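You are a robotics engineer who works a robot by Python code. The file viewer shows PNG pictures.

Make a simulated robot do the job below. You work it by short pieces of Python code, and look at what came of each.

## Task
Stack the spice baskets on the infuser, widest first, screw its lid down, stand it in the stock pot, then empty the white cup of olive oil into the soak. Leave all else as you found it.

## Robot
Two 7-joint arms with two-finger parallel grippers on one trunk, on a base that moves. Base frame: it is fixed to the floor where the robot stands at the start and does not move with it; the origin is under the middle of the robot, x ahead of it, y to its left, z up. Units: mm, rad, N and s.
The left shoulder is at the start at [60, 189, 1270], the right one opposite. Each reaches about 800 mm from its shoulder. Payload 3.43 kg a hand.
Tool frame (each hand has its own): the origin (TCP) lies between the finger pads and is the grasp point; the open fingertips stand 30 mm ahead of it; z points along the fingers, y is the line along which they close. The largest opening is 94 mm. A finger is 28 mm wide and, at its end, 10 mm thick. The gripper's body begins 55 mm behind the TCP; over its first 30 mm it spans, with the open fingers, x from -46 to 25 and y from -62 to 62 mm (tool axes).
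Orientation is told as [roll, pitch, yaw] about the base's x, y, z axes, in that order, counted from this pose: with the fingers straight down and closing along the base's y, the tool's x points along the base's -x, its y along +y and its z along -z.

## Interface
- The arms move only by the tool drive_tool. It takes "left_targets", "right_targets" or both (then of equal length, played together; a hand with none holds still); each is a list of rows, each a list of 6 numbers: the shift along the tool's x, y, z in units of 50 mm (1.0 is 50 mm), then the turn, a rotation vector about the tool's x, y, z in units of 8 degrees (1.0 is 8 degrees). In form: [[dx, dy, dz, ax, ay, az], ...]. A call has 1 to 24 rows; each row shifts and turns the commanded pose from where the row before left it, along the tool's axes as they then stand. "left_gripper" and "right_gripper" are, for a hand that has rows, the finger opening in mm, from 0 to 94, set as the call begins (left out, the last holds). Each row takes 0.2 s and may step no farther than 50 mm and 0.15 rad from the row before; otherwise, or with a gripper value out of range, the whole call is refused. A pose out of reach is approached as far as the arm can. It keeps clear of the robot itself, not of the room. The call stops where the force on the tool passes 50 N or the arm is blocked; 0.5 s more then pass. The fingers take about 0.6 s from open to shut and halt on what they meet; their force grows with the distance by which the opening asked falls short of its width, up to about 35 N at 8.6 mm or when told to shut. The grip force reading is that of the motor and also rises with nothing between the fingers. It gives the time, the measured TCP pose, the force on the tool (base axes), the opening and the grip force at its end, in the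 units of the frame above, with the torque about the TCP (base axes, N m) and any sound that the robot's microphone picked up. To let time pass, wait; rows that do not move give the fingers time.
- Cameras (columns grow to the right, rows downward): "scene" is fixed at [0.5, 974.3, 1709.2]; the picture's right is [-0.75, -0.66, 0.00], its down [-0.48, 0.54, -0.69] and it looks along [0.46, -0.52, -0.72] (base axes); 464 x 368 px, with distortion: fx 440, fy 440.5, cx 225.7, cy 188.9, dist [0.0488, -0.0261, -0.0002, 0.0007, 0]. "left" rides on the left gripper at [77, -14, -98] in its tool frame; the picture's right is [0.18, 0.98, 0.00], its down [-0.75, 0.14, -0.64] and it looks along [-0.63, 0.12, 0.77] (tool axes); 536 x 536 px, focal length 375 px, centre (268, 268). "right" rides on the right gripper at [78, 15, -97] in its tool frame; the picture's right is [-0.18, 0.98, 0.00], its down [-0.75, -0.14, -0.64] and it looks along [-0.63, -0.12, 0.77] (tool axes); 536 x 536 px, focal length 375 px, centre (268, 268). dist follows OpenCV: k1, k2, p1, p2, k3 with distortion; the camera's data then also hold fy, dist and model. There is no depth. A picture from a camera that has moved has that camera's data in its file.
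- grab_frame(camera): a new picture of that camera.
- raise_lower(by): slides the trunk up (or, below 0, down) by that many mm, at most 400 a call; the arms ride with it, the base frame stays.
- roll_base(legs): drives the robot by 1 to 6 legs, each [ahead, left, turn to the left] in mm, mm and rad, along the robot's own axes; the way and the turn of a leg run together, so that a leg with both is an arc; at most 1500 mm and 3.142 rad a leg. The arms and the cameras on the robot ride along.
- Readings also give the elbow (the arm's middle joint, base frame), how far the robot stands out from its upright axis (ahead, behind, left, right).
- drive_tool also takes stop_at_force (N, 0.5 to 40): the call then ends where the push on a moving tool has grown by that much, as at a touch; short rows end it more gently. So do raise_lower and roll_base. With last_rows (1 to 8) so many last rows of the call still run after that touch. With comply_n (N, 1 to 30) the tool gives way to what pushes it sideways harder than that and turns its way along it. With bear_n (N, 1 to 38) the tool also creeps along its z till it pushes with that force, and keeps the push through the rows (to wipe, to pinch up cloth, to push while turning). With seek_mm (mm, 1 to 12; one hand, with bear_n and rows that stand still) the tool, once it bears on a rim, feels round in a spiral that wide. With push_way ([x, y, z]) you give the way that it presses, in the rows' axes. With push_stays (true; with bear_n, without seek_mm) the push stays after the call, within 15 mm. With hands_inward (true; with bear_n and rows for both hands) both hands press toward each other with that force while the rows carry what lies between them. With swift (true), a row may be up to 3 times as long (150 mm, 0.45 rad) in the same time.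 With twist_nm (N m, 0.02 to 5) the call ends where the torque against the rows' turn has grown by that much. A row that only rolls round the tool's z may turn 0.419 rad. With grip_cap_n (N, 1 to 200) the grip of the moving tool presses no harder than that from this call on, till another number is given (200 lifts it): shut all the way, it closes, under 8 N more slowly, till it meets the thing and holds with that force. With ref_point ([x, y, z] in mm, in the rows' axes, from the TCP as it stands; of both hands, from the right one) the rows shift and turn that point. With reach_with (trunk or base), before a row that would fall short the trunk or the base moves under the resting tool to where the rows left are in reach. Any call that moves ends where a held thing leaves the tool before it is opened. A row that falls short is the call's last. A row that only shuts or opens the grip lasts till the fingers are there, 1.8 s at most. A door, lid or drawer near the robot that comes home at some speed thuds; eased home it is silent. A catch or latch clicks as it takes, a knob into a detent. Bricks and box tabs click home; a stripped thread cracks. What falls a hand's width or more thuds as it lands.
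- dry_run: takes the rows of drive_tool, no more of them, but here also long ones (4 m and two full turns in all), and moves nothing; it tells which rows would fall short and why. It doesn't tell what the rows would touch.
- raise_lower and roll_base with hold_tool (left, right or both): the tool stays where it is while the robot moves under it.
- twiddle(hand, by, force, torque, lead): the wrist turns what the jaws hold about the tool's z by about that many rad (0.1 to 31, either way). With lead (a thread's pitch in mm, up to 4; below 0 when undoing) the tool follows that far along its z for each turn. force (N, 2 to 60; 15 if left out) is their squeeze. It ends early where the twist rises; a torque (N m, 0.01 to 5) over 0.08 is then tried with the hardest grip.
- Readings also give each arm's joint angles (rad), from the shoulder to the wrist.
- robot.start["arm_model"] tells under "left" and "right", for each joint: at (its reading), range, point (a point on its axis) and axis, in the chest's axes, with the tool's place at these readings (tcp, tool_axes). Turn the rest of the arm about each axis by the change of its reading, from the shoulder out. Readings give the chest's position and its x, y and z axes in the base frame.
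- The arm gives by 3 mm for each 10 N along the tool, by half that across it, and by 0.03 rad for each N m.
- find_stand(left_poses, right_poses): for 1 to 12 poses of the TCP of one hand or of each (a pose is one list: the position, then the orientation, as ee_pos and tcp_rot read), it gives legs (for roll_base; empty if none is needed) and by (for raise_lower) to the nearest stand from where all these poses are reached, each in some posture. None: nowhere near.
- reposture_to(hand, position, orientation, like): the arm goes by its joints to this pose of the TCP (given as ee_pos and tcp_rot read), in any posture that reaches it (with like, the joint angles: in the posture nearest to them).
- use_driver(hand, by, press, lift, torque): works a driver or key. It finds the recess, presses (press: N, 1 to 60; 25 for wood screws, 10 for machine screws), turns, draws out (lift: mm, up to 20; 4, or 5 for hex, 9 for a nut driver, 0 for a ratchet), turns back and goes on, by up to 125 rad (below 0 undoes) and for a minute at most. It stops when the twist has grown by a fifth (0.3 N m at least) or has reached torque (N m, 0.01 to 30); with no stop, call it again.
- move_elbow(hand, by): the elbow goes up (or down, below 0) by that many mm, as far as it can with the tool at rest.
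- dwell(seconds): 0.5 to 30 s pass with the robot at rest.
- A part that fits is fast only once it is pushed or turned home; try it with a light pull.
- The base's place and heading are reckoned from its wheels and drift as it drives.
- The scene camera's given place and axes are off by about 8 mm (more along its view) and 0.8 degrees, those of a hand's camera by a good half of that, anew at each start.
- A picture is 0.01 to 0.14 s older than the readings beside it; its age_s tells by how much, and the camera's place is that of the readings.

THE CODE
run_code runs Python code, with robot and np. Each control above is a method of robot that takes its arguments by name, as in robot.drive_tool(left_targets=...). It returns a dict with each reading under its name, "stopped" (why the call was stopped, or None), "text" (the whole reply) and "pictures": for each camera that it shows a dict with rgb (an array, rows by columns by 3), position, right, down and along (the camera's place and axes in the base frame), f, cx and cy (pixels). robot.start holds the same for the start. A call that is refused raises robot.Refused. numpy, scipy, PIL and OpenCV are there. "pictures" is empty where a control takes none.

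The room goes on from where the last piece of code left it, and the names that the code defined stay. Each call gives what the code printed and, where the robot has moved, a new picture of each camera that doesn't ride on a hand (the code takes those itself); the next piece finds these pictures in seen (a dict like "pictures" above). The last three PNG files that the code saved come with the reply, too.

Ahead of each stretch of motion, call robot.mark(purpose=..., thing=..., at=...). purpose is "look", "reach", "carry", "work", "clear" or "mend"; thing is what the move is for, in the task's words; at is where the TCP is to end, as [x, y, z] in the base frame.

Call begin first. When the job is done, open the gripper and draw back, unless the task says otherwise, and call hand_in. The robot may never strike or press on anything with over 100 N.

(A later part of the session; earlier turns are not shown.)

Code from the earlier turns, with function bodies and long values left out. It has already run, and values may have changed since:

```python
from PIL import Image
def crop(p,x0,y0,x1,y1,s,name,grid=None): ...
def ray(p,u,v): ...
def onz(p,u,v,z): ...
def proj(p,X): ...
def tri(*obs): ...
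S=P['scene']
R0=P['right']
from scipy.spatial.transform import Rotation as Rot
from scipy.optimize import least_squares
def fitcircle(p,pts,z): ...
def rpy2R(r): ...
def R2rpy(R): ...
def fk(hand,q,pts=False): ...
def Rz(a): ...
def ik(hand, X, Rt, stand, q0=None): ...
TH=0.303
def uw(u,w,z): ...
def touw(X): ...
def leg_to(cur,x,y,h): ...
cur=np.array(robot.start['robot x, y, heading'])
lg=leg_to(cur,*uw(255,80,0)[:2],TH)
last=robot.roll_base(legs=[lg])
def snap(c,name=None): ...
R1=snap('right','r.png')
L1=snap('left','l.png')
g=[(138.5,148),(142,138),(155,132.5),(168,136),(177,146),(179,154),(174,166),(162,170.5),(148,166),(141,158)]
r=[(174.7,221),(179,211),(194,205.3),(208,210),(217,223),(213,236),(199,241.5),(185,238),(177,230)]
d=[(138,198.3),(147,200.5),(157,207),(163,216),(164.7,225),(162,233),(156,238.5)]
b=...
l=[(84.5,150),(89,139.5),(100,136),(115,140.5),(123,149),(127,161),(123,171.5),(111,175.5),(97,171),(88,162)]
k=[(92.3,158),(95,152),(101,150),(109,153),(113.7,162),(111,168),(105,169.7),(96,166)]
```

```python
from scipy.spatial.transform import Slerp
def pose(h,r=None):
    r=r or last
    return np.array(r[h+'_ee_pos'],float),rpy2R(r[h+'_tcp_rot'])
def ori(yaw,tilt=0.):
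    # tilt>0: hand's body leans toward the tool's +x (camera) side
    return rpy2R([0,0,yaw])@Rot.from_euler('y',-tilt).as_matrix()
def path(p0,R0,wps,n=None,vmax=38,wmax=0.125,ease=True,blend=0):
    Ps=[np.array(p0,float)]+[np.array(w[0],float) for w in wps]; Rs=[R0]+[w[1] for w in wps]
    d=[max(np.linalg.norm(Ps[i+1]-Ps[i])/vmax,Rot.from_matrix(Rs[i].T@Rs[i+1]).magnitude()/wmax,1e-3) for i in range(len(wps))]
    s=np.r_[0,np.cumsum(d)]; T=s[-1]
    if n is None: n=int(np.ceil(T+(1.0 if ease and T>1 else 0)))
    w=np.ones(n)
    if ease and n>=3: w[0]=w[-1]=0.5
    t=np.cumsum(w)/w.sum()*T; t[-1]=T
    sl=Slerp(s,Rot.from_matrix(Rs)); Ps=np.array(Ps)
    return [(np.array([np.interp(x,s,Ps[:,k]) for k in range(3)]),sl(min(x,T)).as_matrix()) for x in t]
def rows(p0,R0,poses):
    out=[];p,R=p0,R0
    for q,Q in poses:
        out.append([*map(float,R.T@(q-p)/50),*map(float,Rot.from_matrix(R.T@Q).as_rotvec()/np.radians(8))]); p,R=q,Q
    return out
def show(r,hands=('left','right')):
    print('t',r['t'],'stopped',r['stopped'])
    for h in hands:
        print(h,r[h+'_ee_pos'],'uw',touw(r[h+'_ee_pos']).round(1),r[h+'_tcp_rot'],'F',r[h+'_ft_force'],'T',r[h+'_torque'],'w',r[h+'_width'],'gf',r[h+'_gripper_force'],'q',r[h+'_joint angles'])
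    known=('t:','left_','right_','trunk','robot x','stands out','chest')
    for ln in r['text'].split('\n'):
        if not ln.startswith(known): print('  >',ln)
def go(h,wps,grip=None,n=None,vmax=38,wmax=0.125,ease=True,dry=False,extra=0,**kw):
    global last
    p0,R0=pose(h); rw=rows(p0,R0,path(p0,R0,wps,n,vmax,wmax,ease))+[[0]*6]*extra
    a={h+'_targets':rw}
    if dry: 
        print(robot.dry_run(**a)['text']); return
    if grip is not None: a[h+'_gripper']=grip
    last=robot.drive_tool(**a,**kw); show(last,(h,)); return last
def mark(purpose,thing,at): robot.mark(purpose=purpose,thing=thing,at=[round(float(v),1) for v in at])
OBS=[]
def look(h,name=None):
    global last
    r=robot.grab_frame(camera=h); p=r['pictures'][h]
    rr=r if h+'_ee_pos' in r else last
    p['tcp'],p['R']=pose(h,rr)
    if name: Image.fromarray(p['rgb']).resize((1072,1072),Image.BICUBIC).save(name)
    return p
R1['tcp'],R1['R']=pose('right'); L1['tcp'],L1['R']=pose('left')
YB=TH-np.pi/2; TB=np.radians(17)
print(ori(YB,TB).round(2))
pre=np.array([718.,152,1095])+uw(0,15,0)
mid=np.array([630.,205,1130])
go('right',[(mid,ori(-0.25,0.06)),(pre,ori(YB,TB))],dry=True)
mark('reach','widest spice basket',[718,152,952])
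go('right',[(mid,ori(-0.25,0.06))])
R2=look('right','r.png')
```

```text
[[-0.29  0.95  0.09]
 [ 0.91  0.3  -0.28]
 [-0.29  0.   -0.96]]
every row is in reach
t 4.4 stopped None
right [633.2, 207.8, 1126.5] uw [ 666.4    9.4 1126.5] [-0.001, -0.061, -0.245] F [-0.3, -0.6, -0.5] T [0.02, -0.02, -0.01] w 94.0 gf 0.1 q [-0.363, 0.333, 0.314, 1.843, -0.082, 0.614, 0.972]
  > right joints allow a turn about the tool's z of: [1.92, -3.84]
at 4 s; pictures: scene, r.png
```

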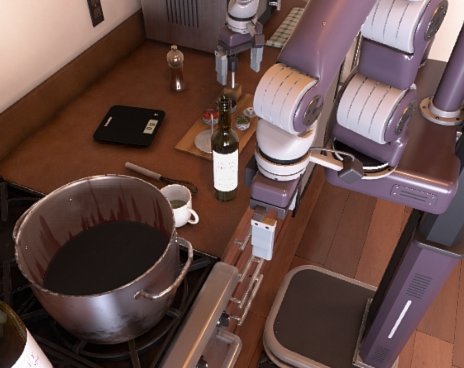

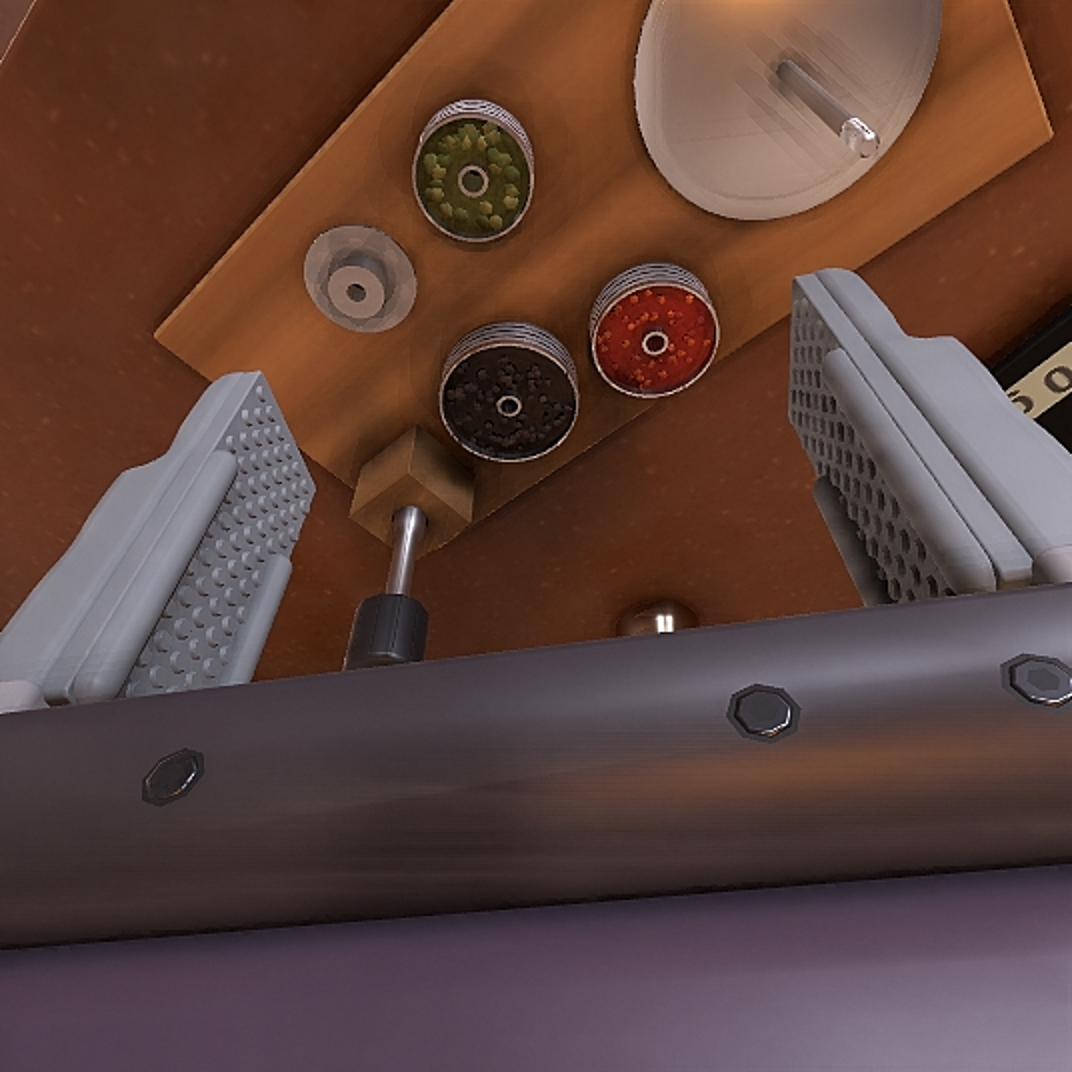

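```python
crop(R2,140,40,370,240,6,'r.png',10)
crop(R2,370,10,470,100,10,'r2.png',10)
crop(R2,160,200,250,345,7,'r3.png',10)
print({k:v for k,v in R2.items() if k!='rgb'})
```

```text
{'position': array([ 557.2,  241. , 1217.3]), 'right': array([0.4172, 0.9087, 0.0081]), 'down': array([ 0.6583, -0.3083,  0.6867]), 'along': array([ 0.6265, -0.2812, -0.7268]), 'f': 375.0, 'cx': 268.0, 'cy': 268.0, 'age_s': 0.023, 'tcp': array([ 633.2,  207.8, 1126.5]), 'R': array([[-0.96833294,  0.24261535,  0.0588991 ],
       [ 0.24210519,  0.97012205, -0.01575689],
       [-0.06096218, -0.00099814, -0.99813958]])}
at 4 s; pictures: r.png, r2.png, r3.png
```

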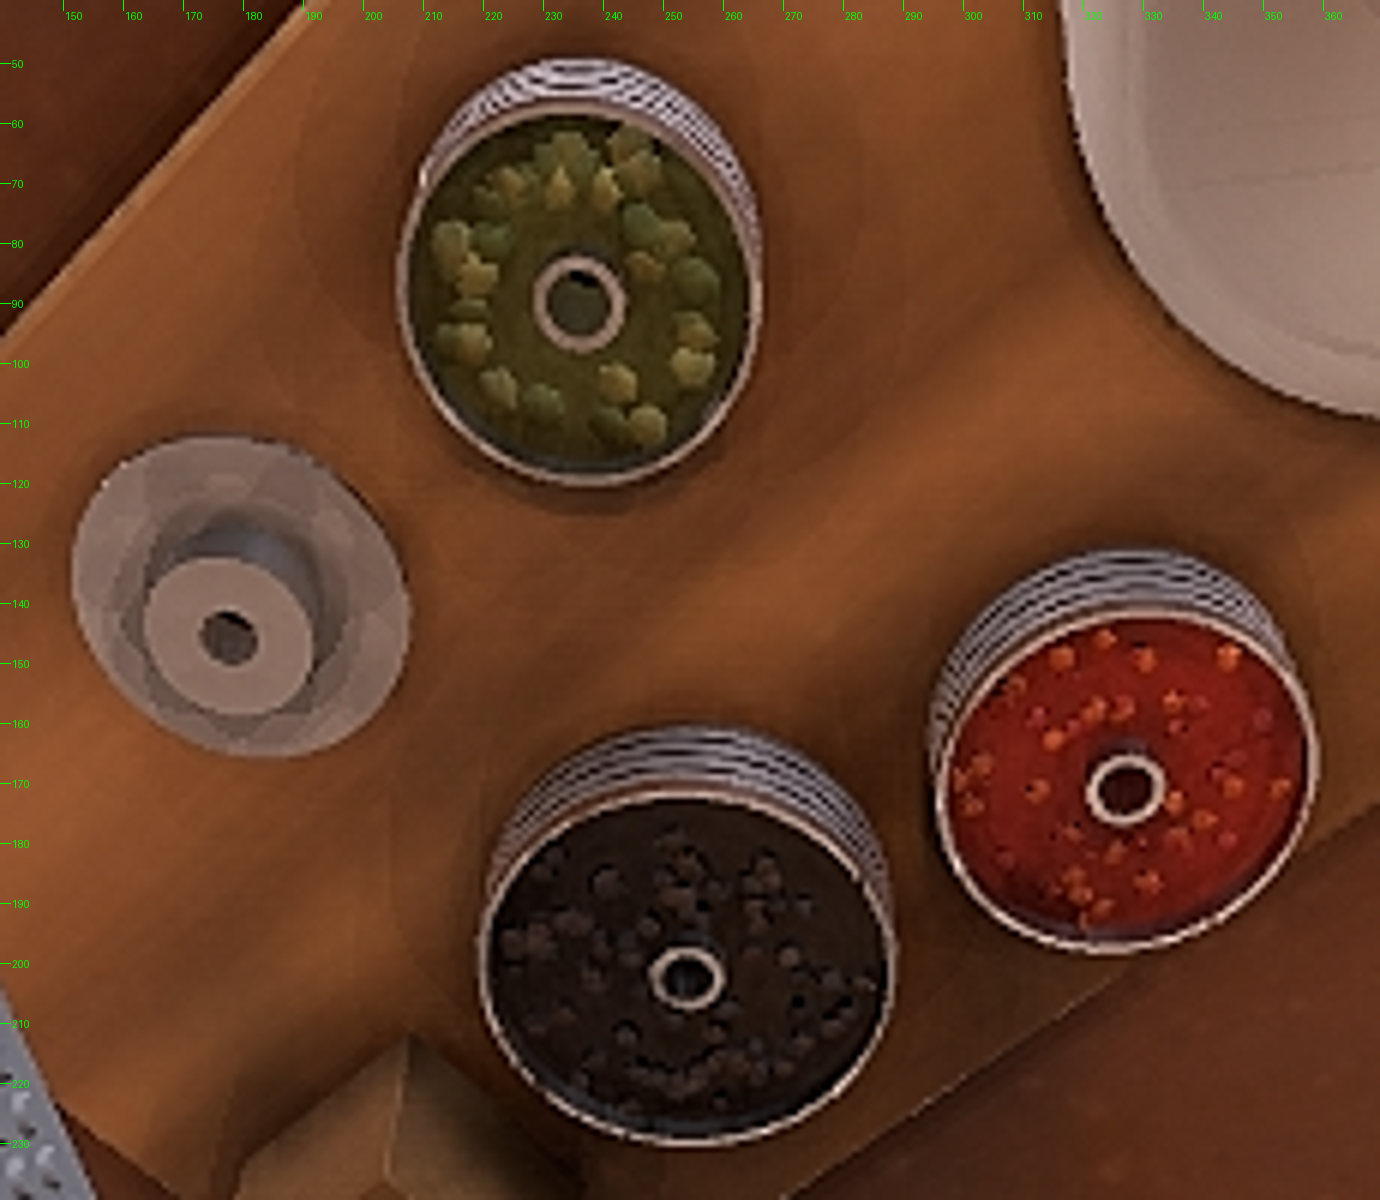

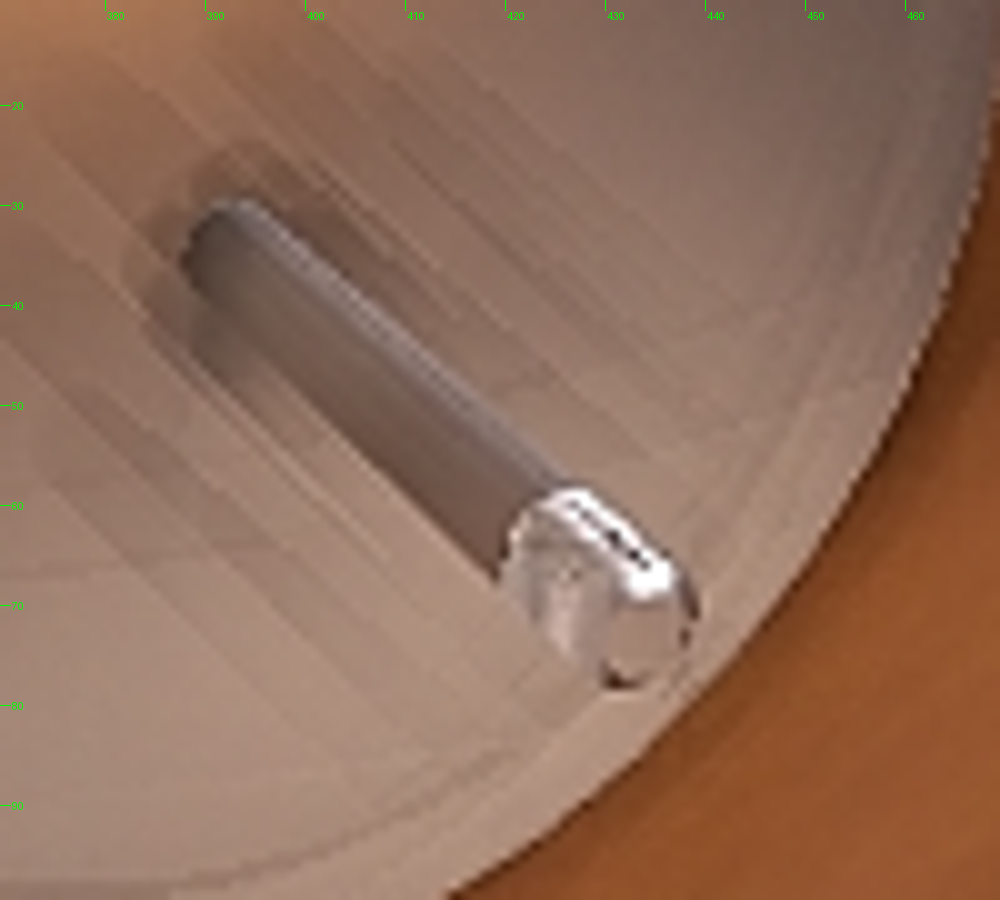

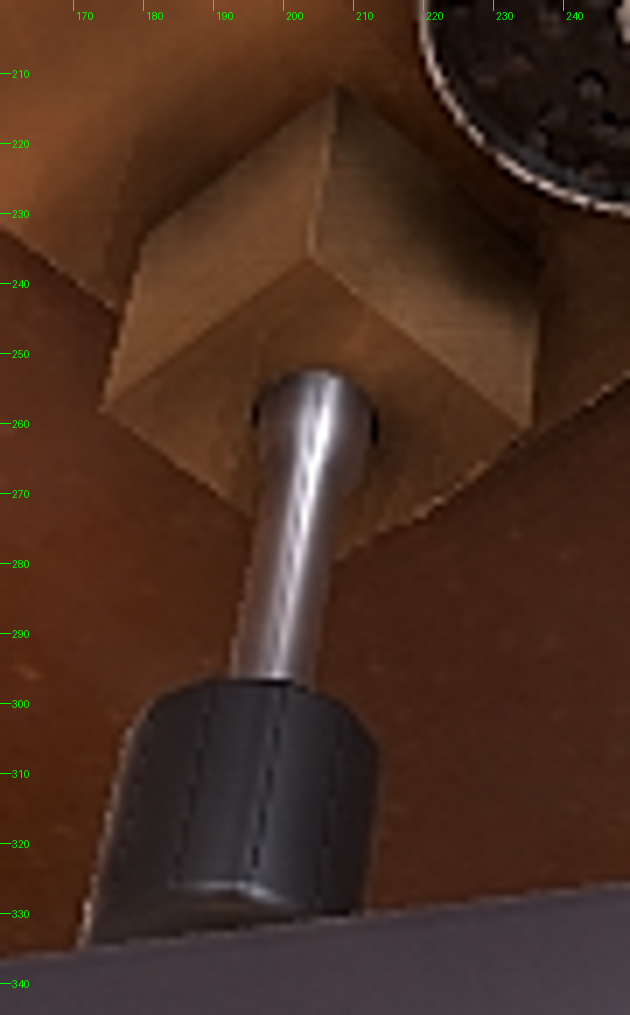

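```python
F={'lid':[(R1,103,160),(R2,177.7,145.7)],'green':[(R1,159,151.7),(R2,236,90)],'red':[(R1,196,224),(R2,327,171)],'rodtop':[(R1,259,211),(R2,433.5,73.3)],'corner':[(R1,13.5,131),(R2,76.5,168)],'corner2':[(R1,323,222),(R2,526.5,67)]}
for k_,v in F.items(): X,e=tri(*v); print(k_,X.round(1),e)
d2=[(219.5,200),(226,181),(253,171.7),(280,182),(288.5,201),(280,221),(254,230),(229,221)]
r2=[(296,174),(304,154),(330,141.5),(350,149),(358.7,166),(349,187),(324,197.5),(304,191)]
g2=[(206.3,88),(213,67),(235,57.5),(258,68),(265.5,89),(257,111),(237,120),(214,109)]
for z in (940,945,950): print(z,fitcircle(R2,d2,z),fitcircle(R2,r2,z),fitcircle(R2,g2,z),onz(R2,254,202.3,z).round(1))
for z in (950,955,960): print('block top',z,[onz(R2,u,v,z).round(1) for u,v in [(204,236),(174,258),(235.5,261),(204.5,258.5)]])
print('block bottom',onz(R2,207.5,211.5,922))
for z in (1010,1030,1050,1060): print('handle',z,onz(R2,197,297,z).round(1),onz(R2,193,327,z).round(1))
```

```text
lid [651.3 118.6 930.6] [2.0, 2.0]
green [628.4 184.4 946.3] [2.0, 2.0]
red [700.9 224.  967. ] [1.1, 1.1]
rodtop [ 640.1  290.4 1025.1] [0.6, 0.6]
corner [637.7  17.2 910.6] [1.2, 1.2]
corner2 [704.1 374.8 931. ] [0.6, 0.6]
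940 (array([719.6, 155.3,  30.3]), np.float64(0.8)) (array([717.7, 222.9,  25.3]), np.float64(0.4)) (array([630.6, 185. ,  20.8]), np.float64(0.4)) [719.4 155.6 940. ]
945 (array([716.6, 156.8,  29.7]), np.float64(0.8)) (array([714.8, 223.3,  24.8]), np.float64(0.4)) (array([629.2, 186. ,  20.5]), np.float64(0.4)) [716.4 157.1 945. ]
950 (array([713.7, 158.4,  29.2]), np.float64(0.8)) (array([711.9, 223.6,  24.4]), np.float64(0.4)) (array([627.9, 187. ,  20.1]), np.float64(0.4)) [713.5 158.6 950. ]
block top 950 [array([726.8, 101.7, 950. ]), array([737.6,  61.8, 950. ]), array([765.9, 113.1, 950. ]), array([750.5,  87.8, 950. ])]
block top 955 [array([723.6, 104.3, 955. ]), array([734.3,  65.2, 955. ]), array([762. , 115.5, 955. ]), array([746.9,  90.7, 955. ])]
block top 960 [array([720.4, 106.9, 960. ]), array([730.9,  68.5, 960. ]), array([758.1, 117.9, 960. ]), array([743.3,  93.5, 960. ])]
block bottom [720.55412337 105.57710745 922.        ]
handle 1010 [ 740.9   94.5 1010. ] [ 773.3   70.1 1010. ]
handle 1030 [ 723.2  108.7 1030. ] [ 752.4   86.6 1030. ]
handle 1050 [ 705.5  122.8 1050. ] [ 731.6  103.1 1050. ]
handle 1060 [ 696.6  129.9 1060. ] [ 721.2  111.3 1060. ]
at 4 s; pictures: none, as the robot has not moved
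```

```python
pre=np.array([718.,153,1070])+uw(0,15,0)
go('right',[(pre,ori(YB,TB))],grip=80)
print(pre)
R3=look('right','r.png')
```

```text
t 6.9 stopped None
right [713.5, 166.3, 1070.5] uw [ 730.6  -54.2 1070.5] [-0.004, -0.296, -1.27] F [0.4, 0.1, 0.9] T [-0.01, -0.03, -0.01] w 79.9 gf 0.0 q [-0.283, 0.62, 0.344, 1.525, -0.408, 0.784, 2.161]
  > right joints allow a turn about the tool's z of: [0.873, -5.061]
[ 713.52422677  167.31668446 1070.        ]
at 7 s; pictures: scene, r.png
```

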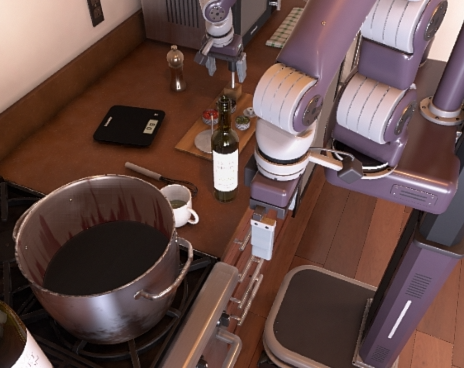

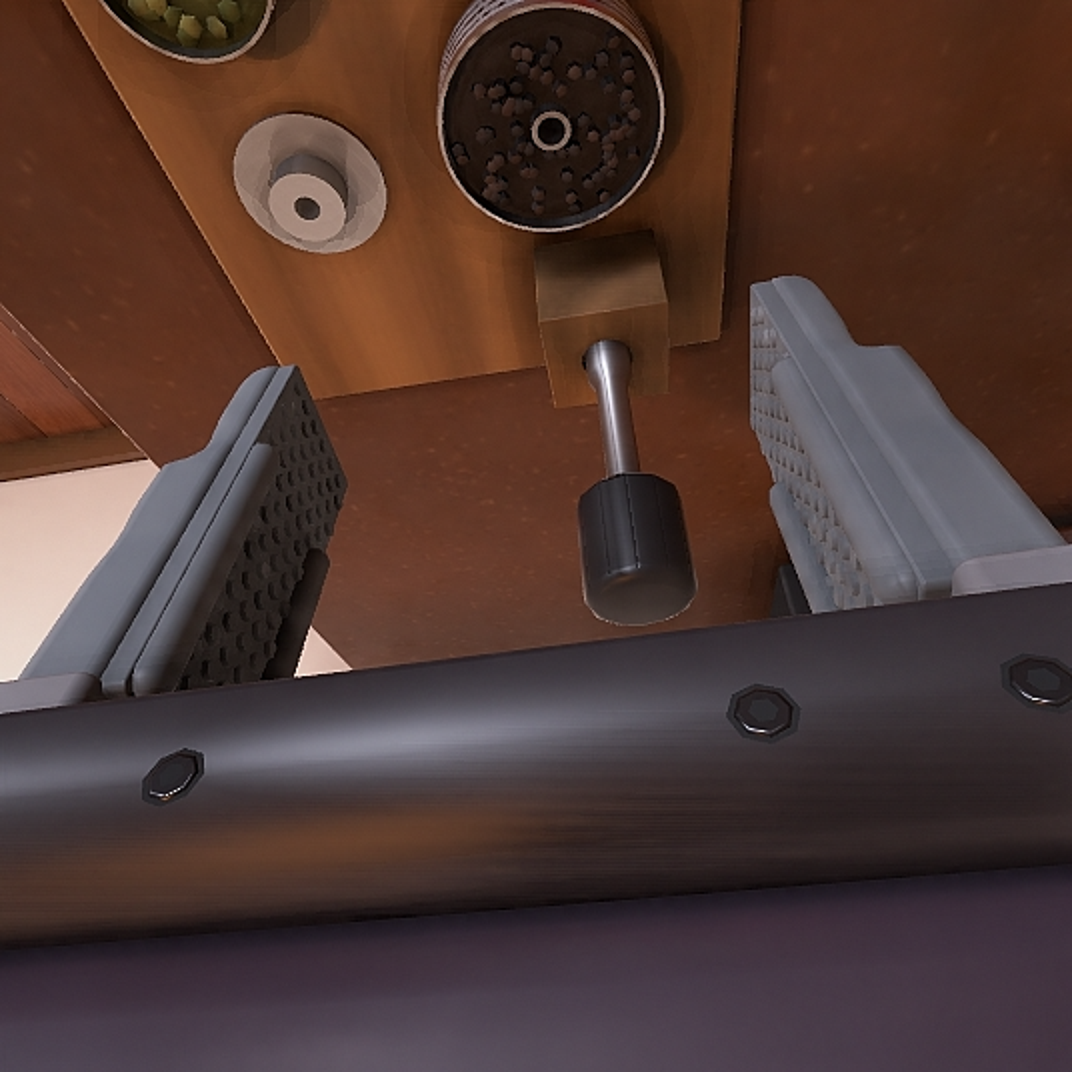

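```python
crop(R3,105,0,345,215,5,'r.png',10)
crop(R3,120,125,420,270,5,'r2.png',10)
crop(R2,120,125,420,270,5,'r3.png',10)
```

```text
at 7 s; pictures: r.png, r2.png, r3.png
```

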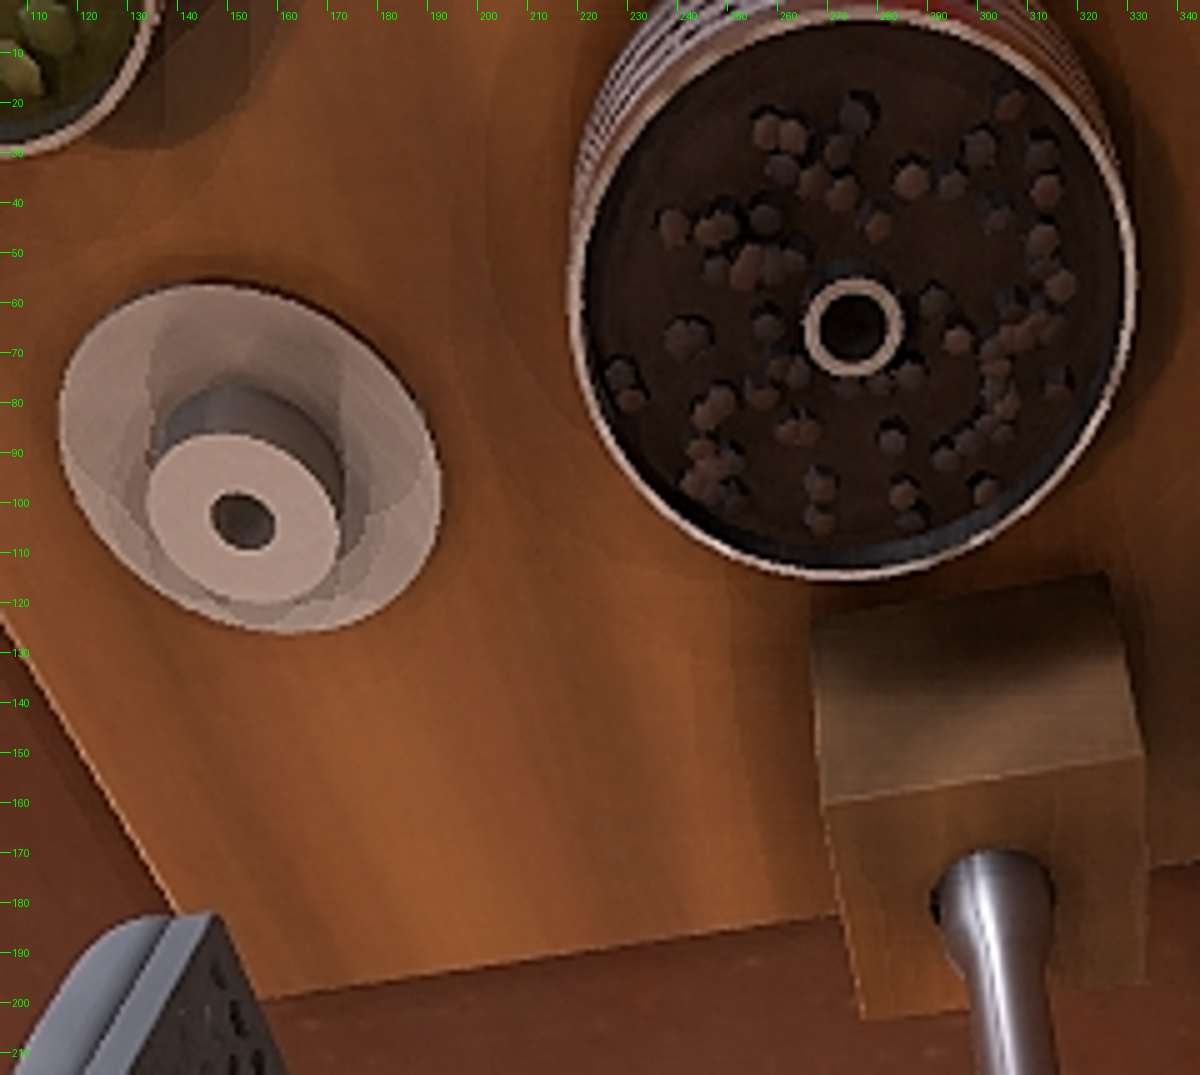

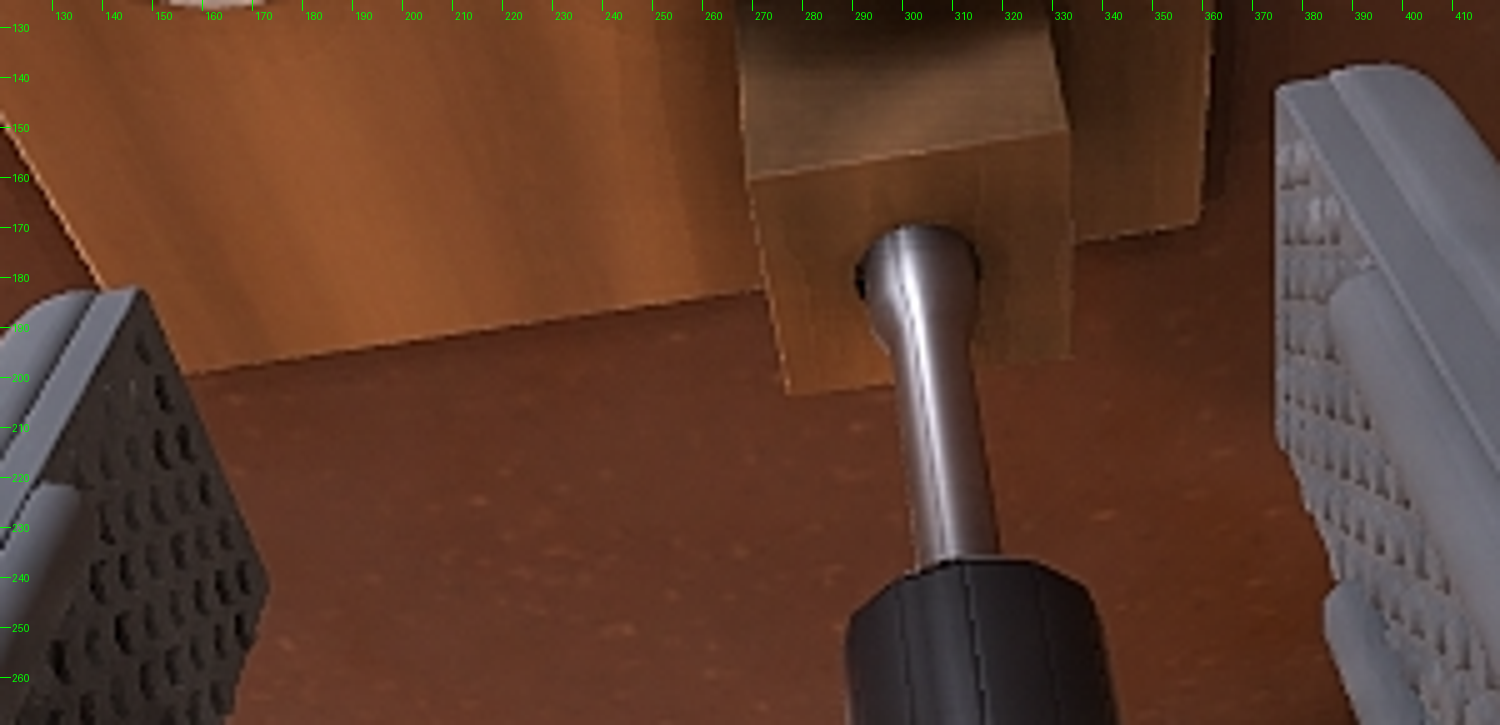

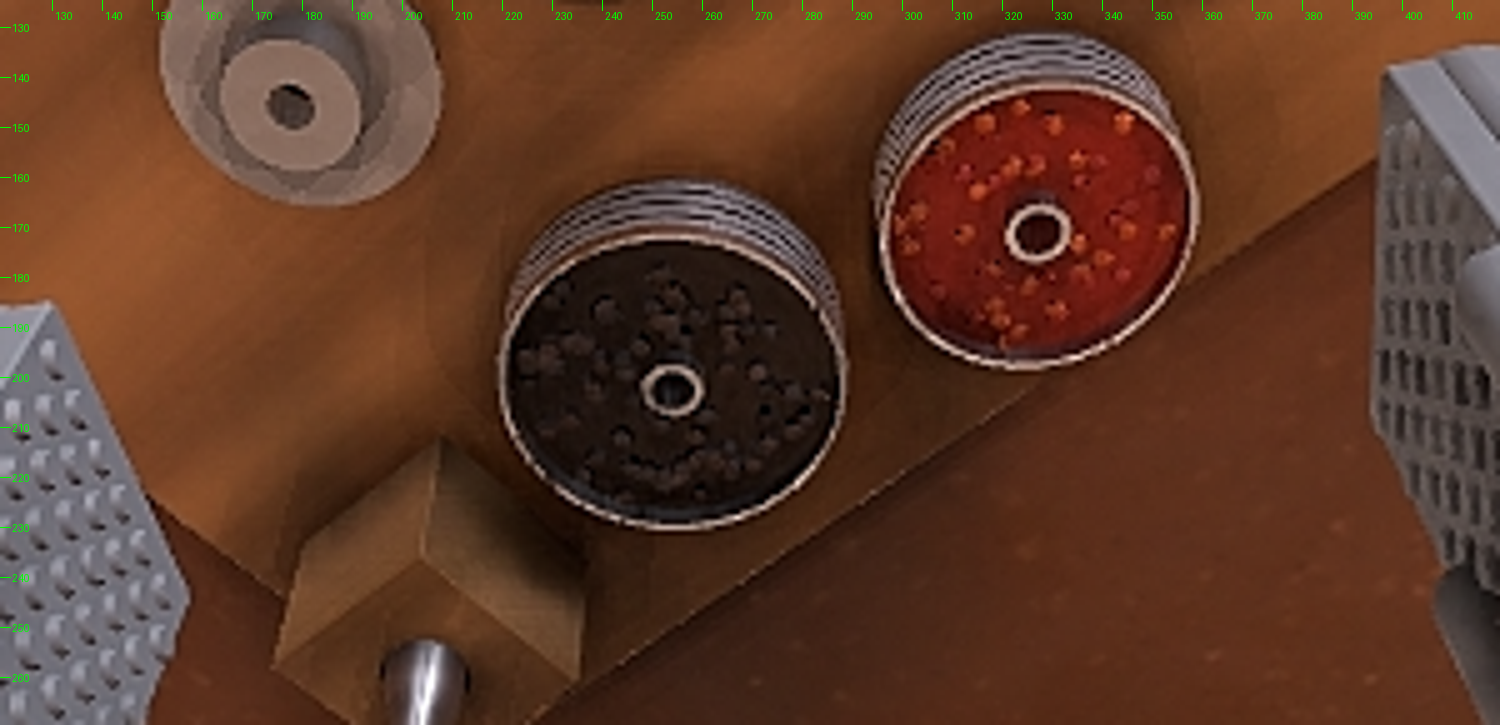

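```python
def camof(p,d,e=None):
    # corrected camera: d = mount shift (tool axes) + rotvec (tool axes); e = pose noise
    R=p['R']; q=dict(p)
    dR=R@Rot.from_rotvec(d[3:6]).as_matrix()@R.T
    pos=p['position']+R@d[:3]
    M=np.stack([p['right'],p['down'],p['along']],1); U,_,Vt=np.linalg.svd(M); M=dR@U@Vt
    if e is not None:
        E=Rot.from_rotvec(e[3:6]).as_matrix(); pos=p['tcp']+e[:3]+E@(pos-p['tcp']); M=E@M
    q['position']=pos; q['right'],q['down'],q['along']=M.T
    return q
def bundle(F,FING,extra=None,sp=0.5,sr=0.0012):
    names=list(F); pics=[]
    for v in F.values():
        for p,_,_ in v:
            if not any(p is x for x in pics): pics.append(p)
    idx=lambda p:[i for i,x in enumerate(pics) if x is p][0]
    X0=np.array([tri(*F[n])[0] for n in names])
    def un(x): return x[:6],x[6:9],x[9:9+6*len(pics)].reshape(-1,6),x[9+6*len(pics):].reshape(-1,3)
    def f(x):
        d,fg,E,X=un(x); r=[d[:3]/3.5,d[3:]/0.007,(fg-[14,0,30])/[3,1,1],(E[:,:3]/sp).ravel(),(E[:,3:]/sr).ravel()]
        C=[camof(p,d,e) for p,e in zip(pics,E)]
        for n,Xi in zip(names,X):
            for p,u,v in F[n]: r.append((proj(C[idx(p)],Xi)-[u,v])/0.5)
        for p,w,sx,sy,u,v in FING:
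            r.append((proj(camof(p,d),p['tcp']+p['R']@[sx*fg[0],sy*(w/2+fg[1]),fg[2]])-[u,v])/1.2)
        if extra: r.append(extra(dict(zip(names,X))))
        return np.concatenate(r)
    s=least_squares(f,np.r_[np.zeros(6),14,0,30,np.zeros(6*len(pics)),X0.ravel()],x_scale='jac')
    d,fg,E,X=un(s.x); sd=np.sqrt(np.diag(np.linalg.inv(s.jac.T@s.jac)))
    print('cost',round(2*s.cost,1),'n',len(s.fun)-len(s.x),'d',d.round(4),'sd',sd[:6].round(4),'fg',fg.round(1))
    print(E.round(4))
    for n,Xi,sdi in zip(names,X,un(sd)[3]): print(n,Xi.round(1),sdi.round(1),[np.round(proj(camof(p,d,E[idx(p)]),Xi)-[u,v],1).tolist() for p,u,v in F[n]])
    print('fing',[np.round(proj(camof(p,d),p['tcp']+p['R']@[sx*fg[0],sy*(w/2+fg[1]),fg[2]])-[u,v],1).tolist() for p,w,sx,sy,u,v in FING])
    return d,dict(zip(names,X))
F['lid'].append((R3,153.2,103.7))
F['dark']=[(R2,254,202.3),(R3,275.2,65)]
F['b1']=[(R2,204,236),(R3,269.3,160.3)]
F['b2']=[(R2,174,258),(R3,277,203.3)]
F['b3']=[(R2,235.5,261),(R3,333.3,150.3)]
F['b0']=[(R2,207.5,211.5),(R3,266.5,124)]
FING=[(R2,94,1,-1,129.5,184.7),(R2,94,-1,-1,157.5,244),(R2,94,1,1,396,138),(R2,94,-1,1,393.8,207),(R3,80,1,-1,147.5,182),(R3,80,-1,-1,173.3,241.5),(R3,80,1,1,374.7,142),(R3,80,-1,1,374.7,212)]
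ex=lambda X:np.array([X['corner'][2]-X['corner2'][2],X['corner'][2]-X['b0'][2],X['b1'][2]-X['b2'][2],X['b1'][2]-X['b3'][2],*(X['b0']-X['b1'])[:2]])/0.7
DR,XX=bundle(F,FING,ex)
```

```text
cost 21.7 n 35 d [-6.6245e+00  7.1420e-01 -1.1283e+00 -1.3000e-03 -5.0000e-04 -2.1000e-03] sd [1.0512 0.5197 1.5022 0.0031 0.0036 0.0032] fg [14.1  1.8 30.2]
[[ 4.800e-02 -4.880e-02 -7.630e-02 -1.000e-04 -2.000e-04  1.000e-04]
 [-1.691e-01  1.656e-01  9.030e-02  4.000e-04  2.000e-04 -2.000e-04]
 [ 1.211e-01 -1.168e-01 -1.400e-02 -1.000e-04  0.000e+00  1.000e-04]]
lid [657.3 121.1 933.5] [0.6 0.9 1.8] [[0.3, -0.1], [-0.1, 0.0], [0.0, 0.1]]
green [637.2 184.7 941.4] [1.4 1.2 4.3] [[0.2, 0.0], [-0.2, 0.0]]
red [722.9 223.2 943.7] [4.3 1.1 7.3] [[-0.0, -0.1], [0.0, 0.0]]
rodtop [ 652.4  293.8 1014.7] [1.5 0.9 3.2] [[-0.2, -0.3], [0.1, 0.1]]
corner [641.7  24.7 920.4] [0.7 1.5 2.1] [[-0.2, 0.3], [0.1, -0.3]]
corner2 [717.4 381.  920.4] [1.3 1.6 2.2] [[-0.1, 0.2], [0.0, -0.1]]
dark [726.9 155.2 940. ] [0.7 1.1 2.2] [[0.1, -0.2], [0.0, 0.1]]
b1 [729.3 104.8 958.1] [0.7 1.2 1.8] [[-0.3, -0.0], [0.1, -0.0]]
b2 [739.9  66.3 958.2] [0.8 1.4 1.8] [[-0.0, -0.1], [0.1, 0.0]]
b3 [767.9 116.  958.1] [1.  1.2 1.9] [[-0.1, 0.3], [-0.1, -0.1]]
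b0 [729.3 104.3 920.5] [0.7 1.2 2.1] [[0.2, 0.1], [-0.1, -0.1]]
fing [[-1.0, 0.2], [-0.9, 0.9], [0.9, -0.4], [0.6, 1.2], [1.5, -0.3], [0.9, -0.3], [-1.1, 0.5], [-1.0, -1.5]]
at 7 s; pictures: none, as the robot has not moved
```

```python
RB=ori(YB,TB)
gp=np.array([726.9,155.2,934.0])-RB@[0,0,23.5]
print(gp)
mark('reach','widest spice basket',gp)
go('right',[(gp+[0,0,25],RB),(gp,RB)],grip=74,vmax=26)
R4=look('right','r.png')
```

```text
[724.84987653 161.75774306 956.47316177]
t 8.5 stopped None
right [724.6, 161.3, 956.6] uw [739.7 -62.3 956.6] [-0.002, -0.296, -1.271] F [0.4, 0.4, 0.1] T [0.02, 0.01, 0.0] w 74.0 gf 0.1 q [-0.26, 0.892, 0.421, 1.351, -0.508, 0.62, 2.265]
  > right joints allow a turn about the tool's z of: [0.698, -5.236]
at 8 s; pictures: scene, r.png
```

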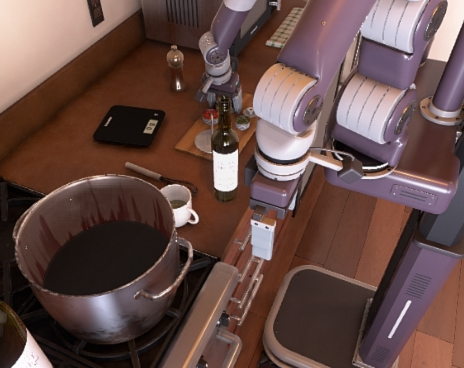

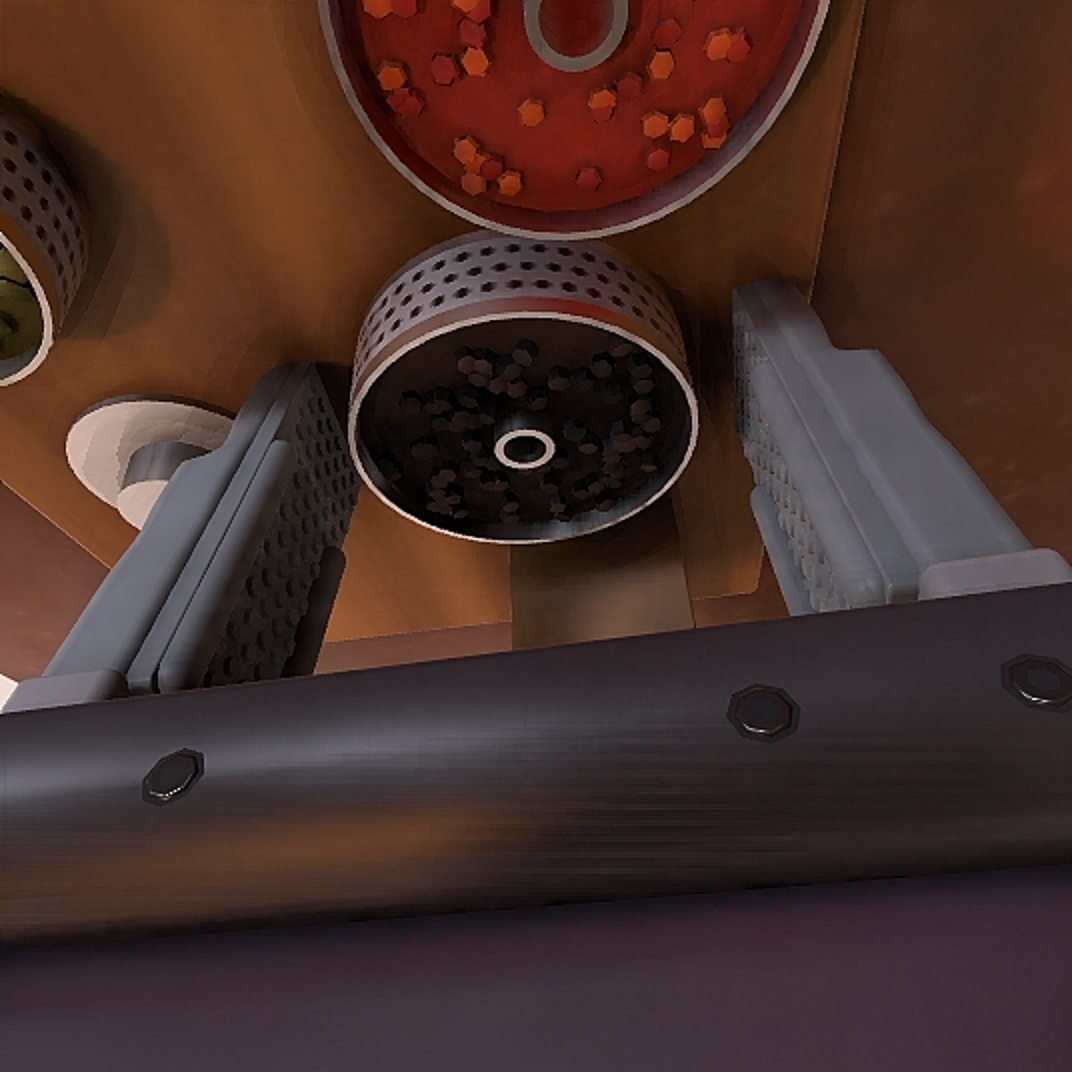

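```python
from scipy.ndimage import map_coordinates,gaussian_filter
from scipy.optimize import minimize
from PIL import ImageDraw
def circ(c,r,n=72,R=np.eye(3),a0=0,a1=2*np.pi):
    a=np.linspace(a0,a1,n,endpoint=False); return np.array(c)+(np.stack([np.cos(a),np.sin(a),0*a],1)*r)@R.T
def ringfit(p,c,r,sig=(2,0.8),R=np.eye(3)):
    g=p['rgb'].astype(float).min(2); x=np.array([0,0,r],float)
    for s_ in sig:
        G=gaussian_filter(g,s_)
        def f(x):
            uv=proj(p,circ(np.array(c)+R@[x[0],x[1],0],x[2],120,R)); return -np.sqrt(map_coordinates(G,[uv[:,1],uv[:,0]],order=1,mode='nearest')).mean()
        x=minimize(f,x,method='Nelder-Mead',options=dict(initial_simplex=x+np.vstack([np.zeros(3),np.eye(3)*0.4]),xatol=.005,fatol=1e-5)).x
    C=np.array(c)+R@[x[0],x[1],0]
    return C.round(2),round(x[2],2),proj(p,C).round(2)
def overlay(p,curves,box,s,name):
    x0,y0,x1,y1=box
    im=Image.fromarray(p['rgb'][y0:y1,x0:x1]).resize(((x1-x0)*s,(y1-y0)*s),Image.BICUBIC); d=ImageDraw.Draw(im)
    for cv in curves:
        for u,v in proj(p,np.atleast_2d(cv)):
            X,Y=(u-x0+.5)*s,(v-y0+.5)*s; d.ellipse([X-1,Y-1,X+1,Y+1],fill=(0,255,255))
    im.save(name)
C4=camof(R4,DR)
print(onz(C4,262,224,940))
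h=ringfit(C4,onz(C4,262,224,940),4.5); print(h); print(ringfit(C4,h[0],30))
C3=camof(R3,DR);h3=ringfit(C3,XX['dark'],4.5); print(h3); print(ringfit(C3,h3[0],30))
F['dark'].append((R4,*h[2]))
DR,XX=bundle(F,FING,ex)
C4=camof(R4,DR); c=XX['dark']
overlay(C4,[circ(c,30),circ(c-[0,0,20],30.5),circ(c,4.5,16)],(150,100,400,290),5,'r.png')
```

```text
[726.89997885 152.2756629  940.        ]
(array([726.88, 152.05, 940.  ]), np.float64(4.76), array([261.87, 224.39]))
(array([726.93, 152.11, 940.  ]), np.float64(31.3), array([262.03, 224.28]))
(array([726.76, 155.24, 939.98]), np.float64(4.6), array([275.15,  65.27]))
(array([726.77, 155.23, 939.98]), np.float64(30.3), array([275.17,  65.3 ]))
cost 24.5 n 37 d [-6.4118e+00  8.4380e-01 -7.5820e-01 -4.0000e-04 -3.2000e-03 -1.7000e-03] sd [0.9832 0.5082 1.464  0.0029 0.0029 0.0032] fg [14.1  1.8 30.2]
[[ 7.650e-02 -1.652e-01 -1.801e-01 -3.000e-04 -2.000e-04  1.000e-04]
 [-7.700e-02  2.975e-01  2.772e-01  6.000e-04  1.000e-04 -2.000e-04]
 [-1.420e-02 -3.511e-01  1.601e-01 -3.000e-04  1.000e-04  1.000e-04]
 [ 1.470e-02  2.188e-01 -2.572e-01  0.000e+00  0.000e+00  0.000e+00]]
lid [657.4 121.5 935. ] [0.5 0.9 1.5] [[0.3, -0.1], [-0.2, 0.1], [0.0, 0.0]]
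green [637.4 184.8 942.7] [1.4 1.1 4.2] [[0.3, 0.1], [-0.2, 0.0]]
red [722.4 223.1 945.9] [4.3 1.1 7.1] [[-0.1, -0.1], [0.1, 0.0]]
rodtop [ 652.4  293.5 1015.7] [1.5 0.8 3. ] [[-0.2, -0.4], [0.2, 0.1]]
corner [641.7  25.7 922.3] [0.7 1.4 1.8] [[-0.1, 0.4], [-0.0, -0.3]]
corner2 [717.2 380.1 922.2] [1.2 1.4 1.9] [[-0.4, 0.1], [0.1, -0.1]]
dark [726.4 155.8 942.6] [0.5 1.1 1.4] [[0.3, 0.0], [-0.1, 0.3], [0.0, -0.1]]
b1 [728.9 105.4 959.8] [0.6 1.1 1.5] [[-0.3, -0.0], [0.1, 0.0]]
b2 [739.5  67.1 959.9] [0.7 1.3 1.5] [[-0.0, -0.2], [0.1, 0.1]]
b3 [767.2 116.6 959.8] [0.7 1.2 1.5] [[-0.1, 0.1], [-0.0, -0.1]]
b0 [728.9 104.8 922.5] [0.6 1.1 1.7] [[0.2, 0.1], [-0.1, -0.1]]
fing [[-1.0, 0.2], [-0.9, 0.9], [0.9, -0.4], [0.6, 1.2], [1.5, -0.3], [1.0, -0.3], [-1.1, 0.5], [-1.0, -1.5]]
at 8 s; pictures: r.png
```

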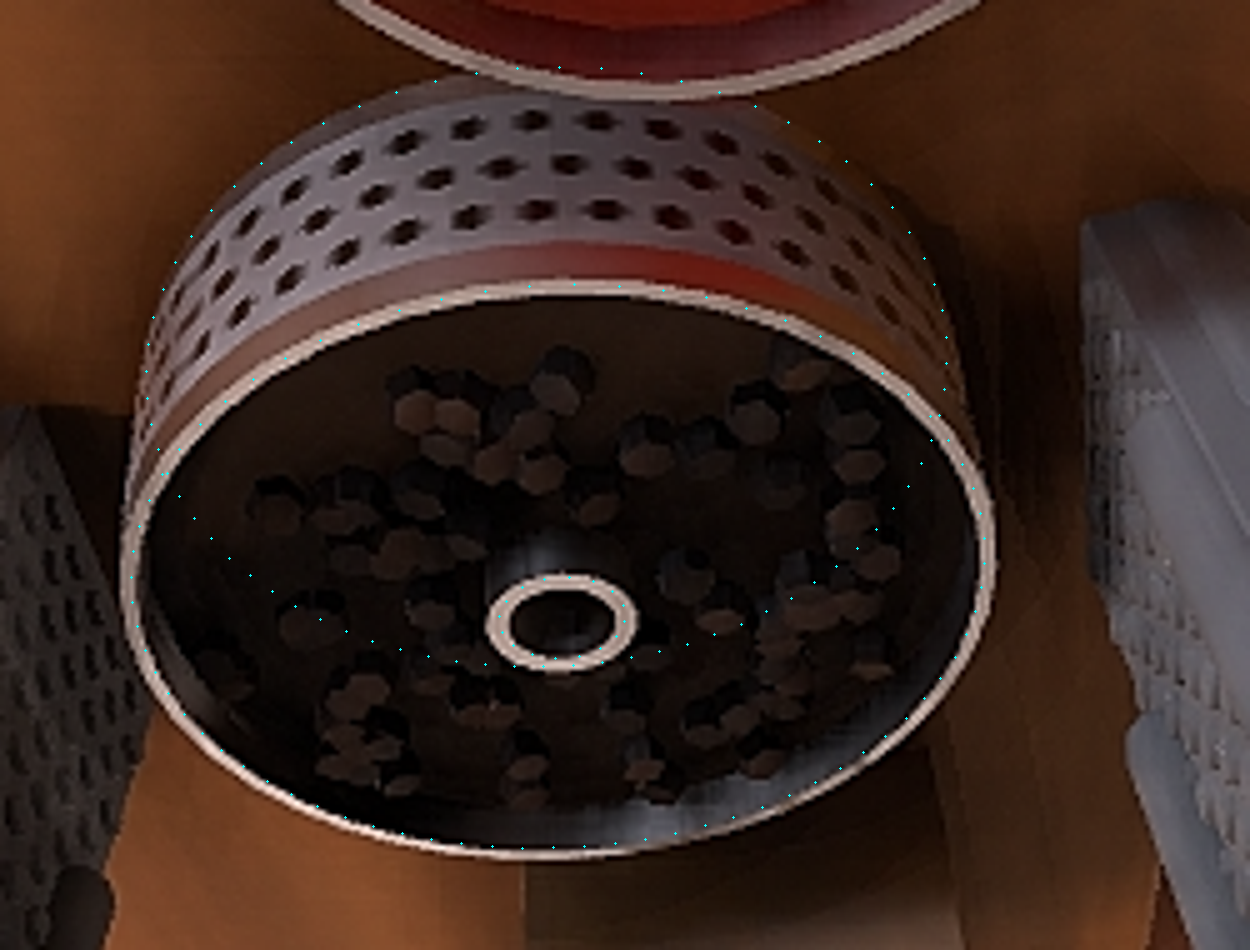

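```python
def grip(h,w,n=1,**kw):
    global last
    last=robot.drive_tool(**{h+'_targets':[[0]*6]*n,h+'_gripper':w},**kw); show(last,(h,)); return last
grip('right',0,grip_cap_n=20)
R5=look('right')
p0,_=pose('right')
rod=XX['rodtop'].copy()
off=p0-np.array([726.4,155.8,922.6])   # TCP from basket's bottom centre
tgt=rod+[0,0,12]+off+uw(8,-45,0)
mark('carry','widest spice basket',np.array([*rod[:2],928])+off)
go('right',[(p0+[0,0,35],RB),(p0+uw(-4,30,85),RB),(tgt,RB)],vmax=28)
R6=look('right','r.png')
```

```text
t 9.8 stopped None
right [724.3, 161.2, 957.1] uw [739.4 -62.3 957.1] [0.0, -0.299, -1.272] F [-0.7, 0.4, -0.6] T [-0.01, 0.02, 0.03] w 57.9 gf 20.7 q [-0.26, 0.888, 0.422, 1.353, -0.511, 0.618, 2.271]
  > right joints allow a turn about the tool's z of: [0.698, -5.236]
t 11.7 stopped None
right [669.9, 258.8, 1061.1] uw [ 716.6   47.1 1061.1] [0.003, -0.295, -1.266] F [-0.2, -0.1, -0.1] T [-0.02, -0.02, 0.01] w 57.9 gf 20.0 q [-0.503, 0.698, 0.337, 1.401, -0.339, 0.873, 2.307]
  > right joints allow a turn about the tool's z of: [0.698, -5.236]
at 12 s; pictures: scene, r.png
```

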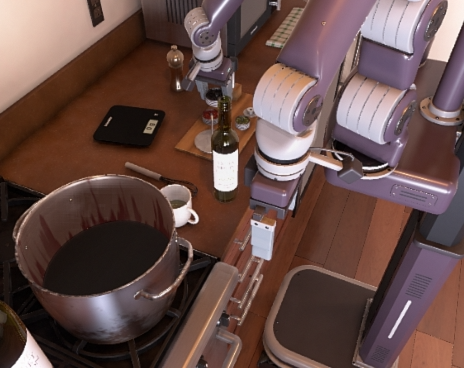

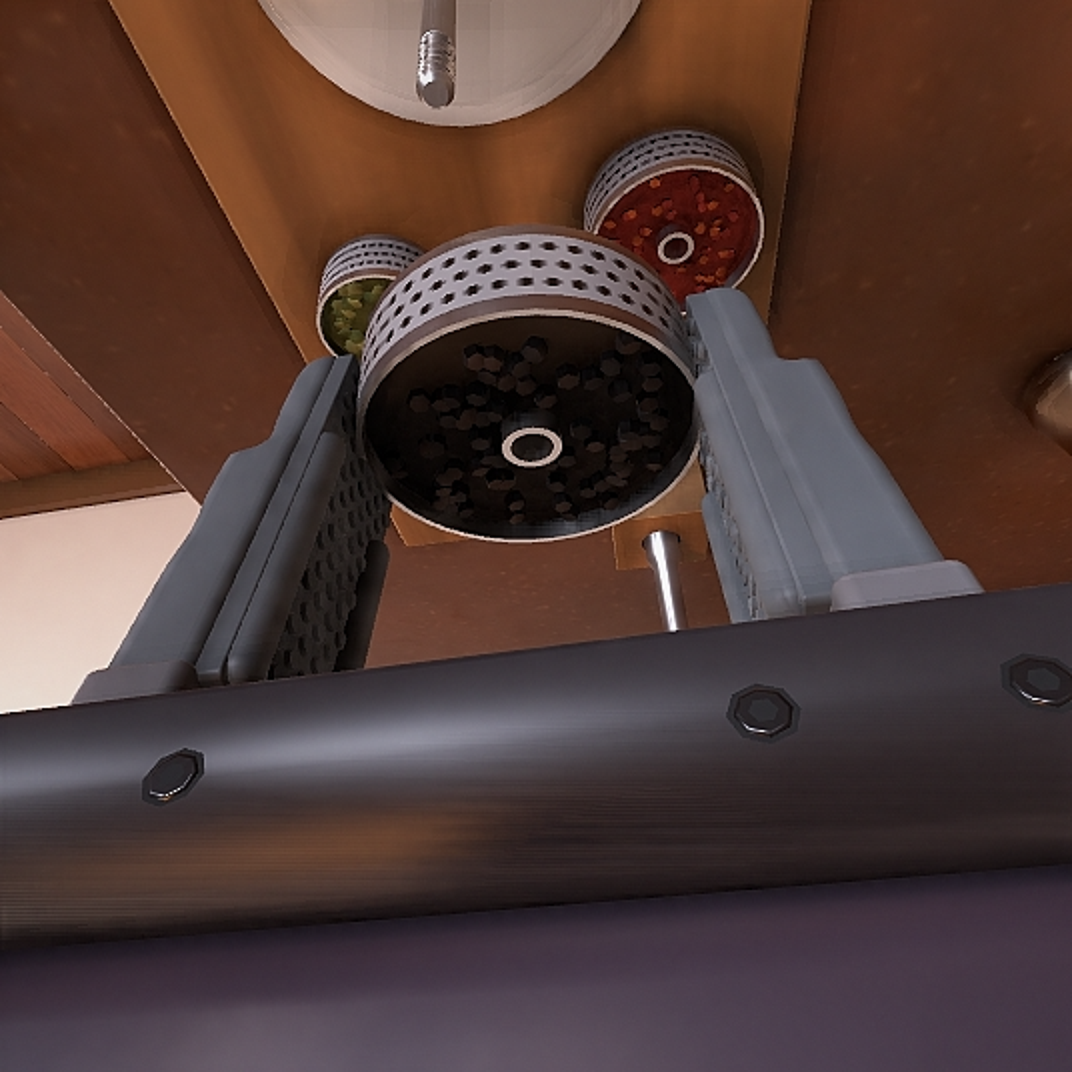

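```python
crop(R6,190,0,250,70,14,'r.png',5)
crop(R1,248,192,272,220,30,'r2.png',5)
crop(R2,412,50,448,86,24,'r3.png',5)
C6=camof(R6,DR)
print(proj(C6,XX['rodtop']),proj(C6,XX['red']))
hr=ringfit(C6,onz(C6,338,124,943),4.5);print(hr)
for z in (941,943,945): print(ringfit(C6,onz(C6,*hr[2],z),25))
```

```text
[210.69884006  54.30726579] [332.56160059 126.25171191]
(array([725.84, 223.11, 943.  ]), np.float64(4.54), array([337.43, 123.72]))
(array([726.47, 221.63, 941.  ]), np.float64(25.74), array([337.21, 123.85]))
(array([725.73, 223.  , 943.  ]), np.float64(25.48), array([337.21, 123.86]))
(array([725.  , 224.38, 945.  ]), np.float64(25.21), array([337.21, 123.85]))
at 12 s; pictures: r.png, r2.png, r3.png
```

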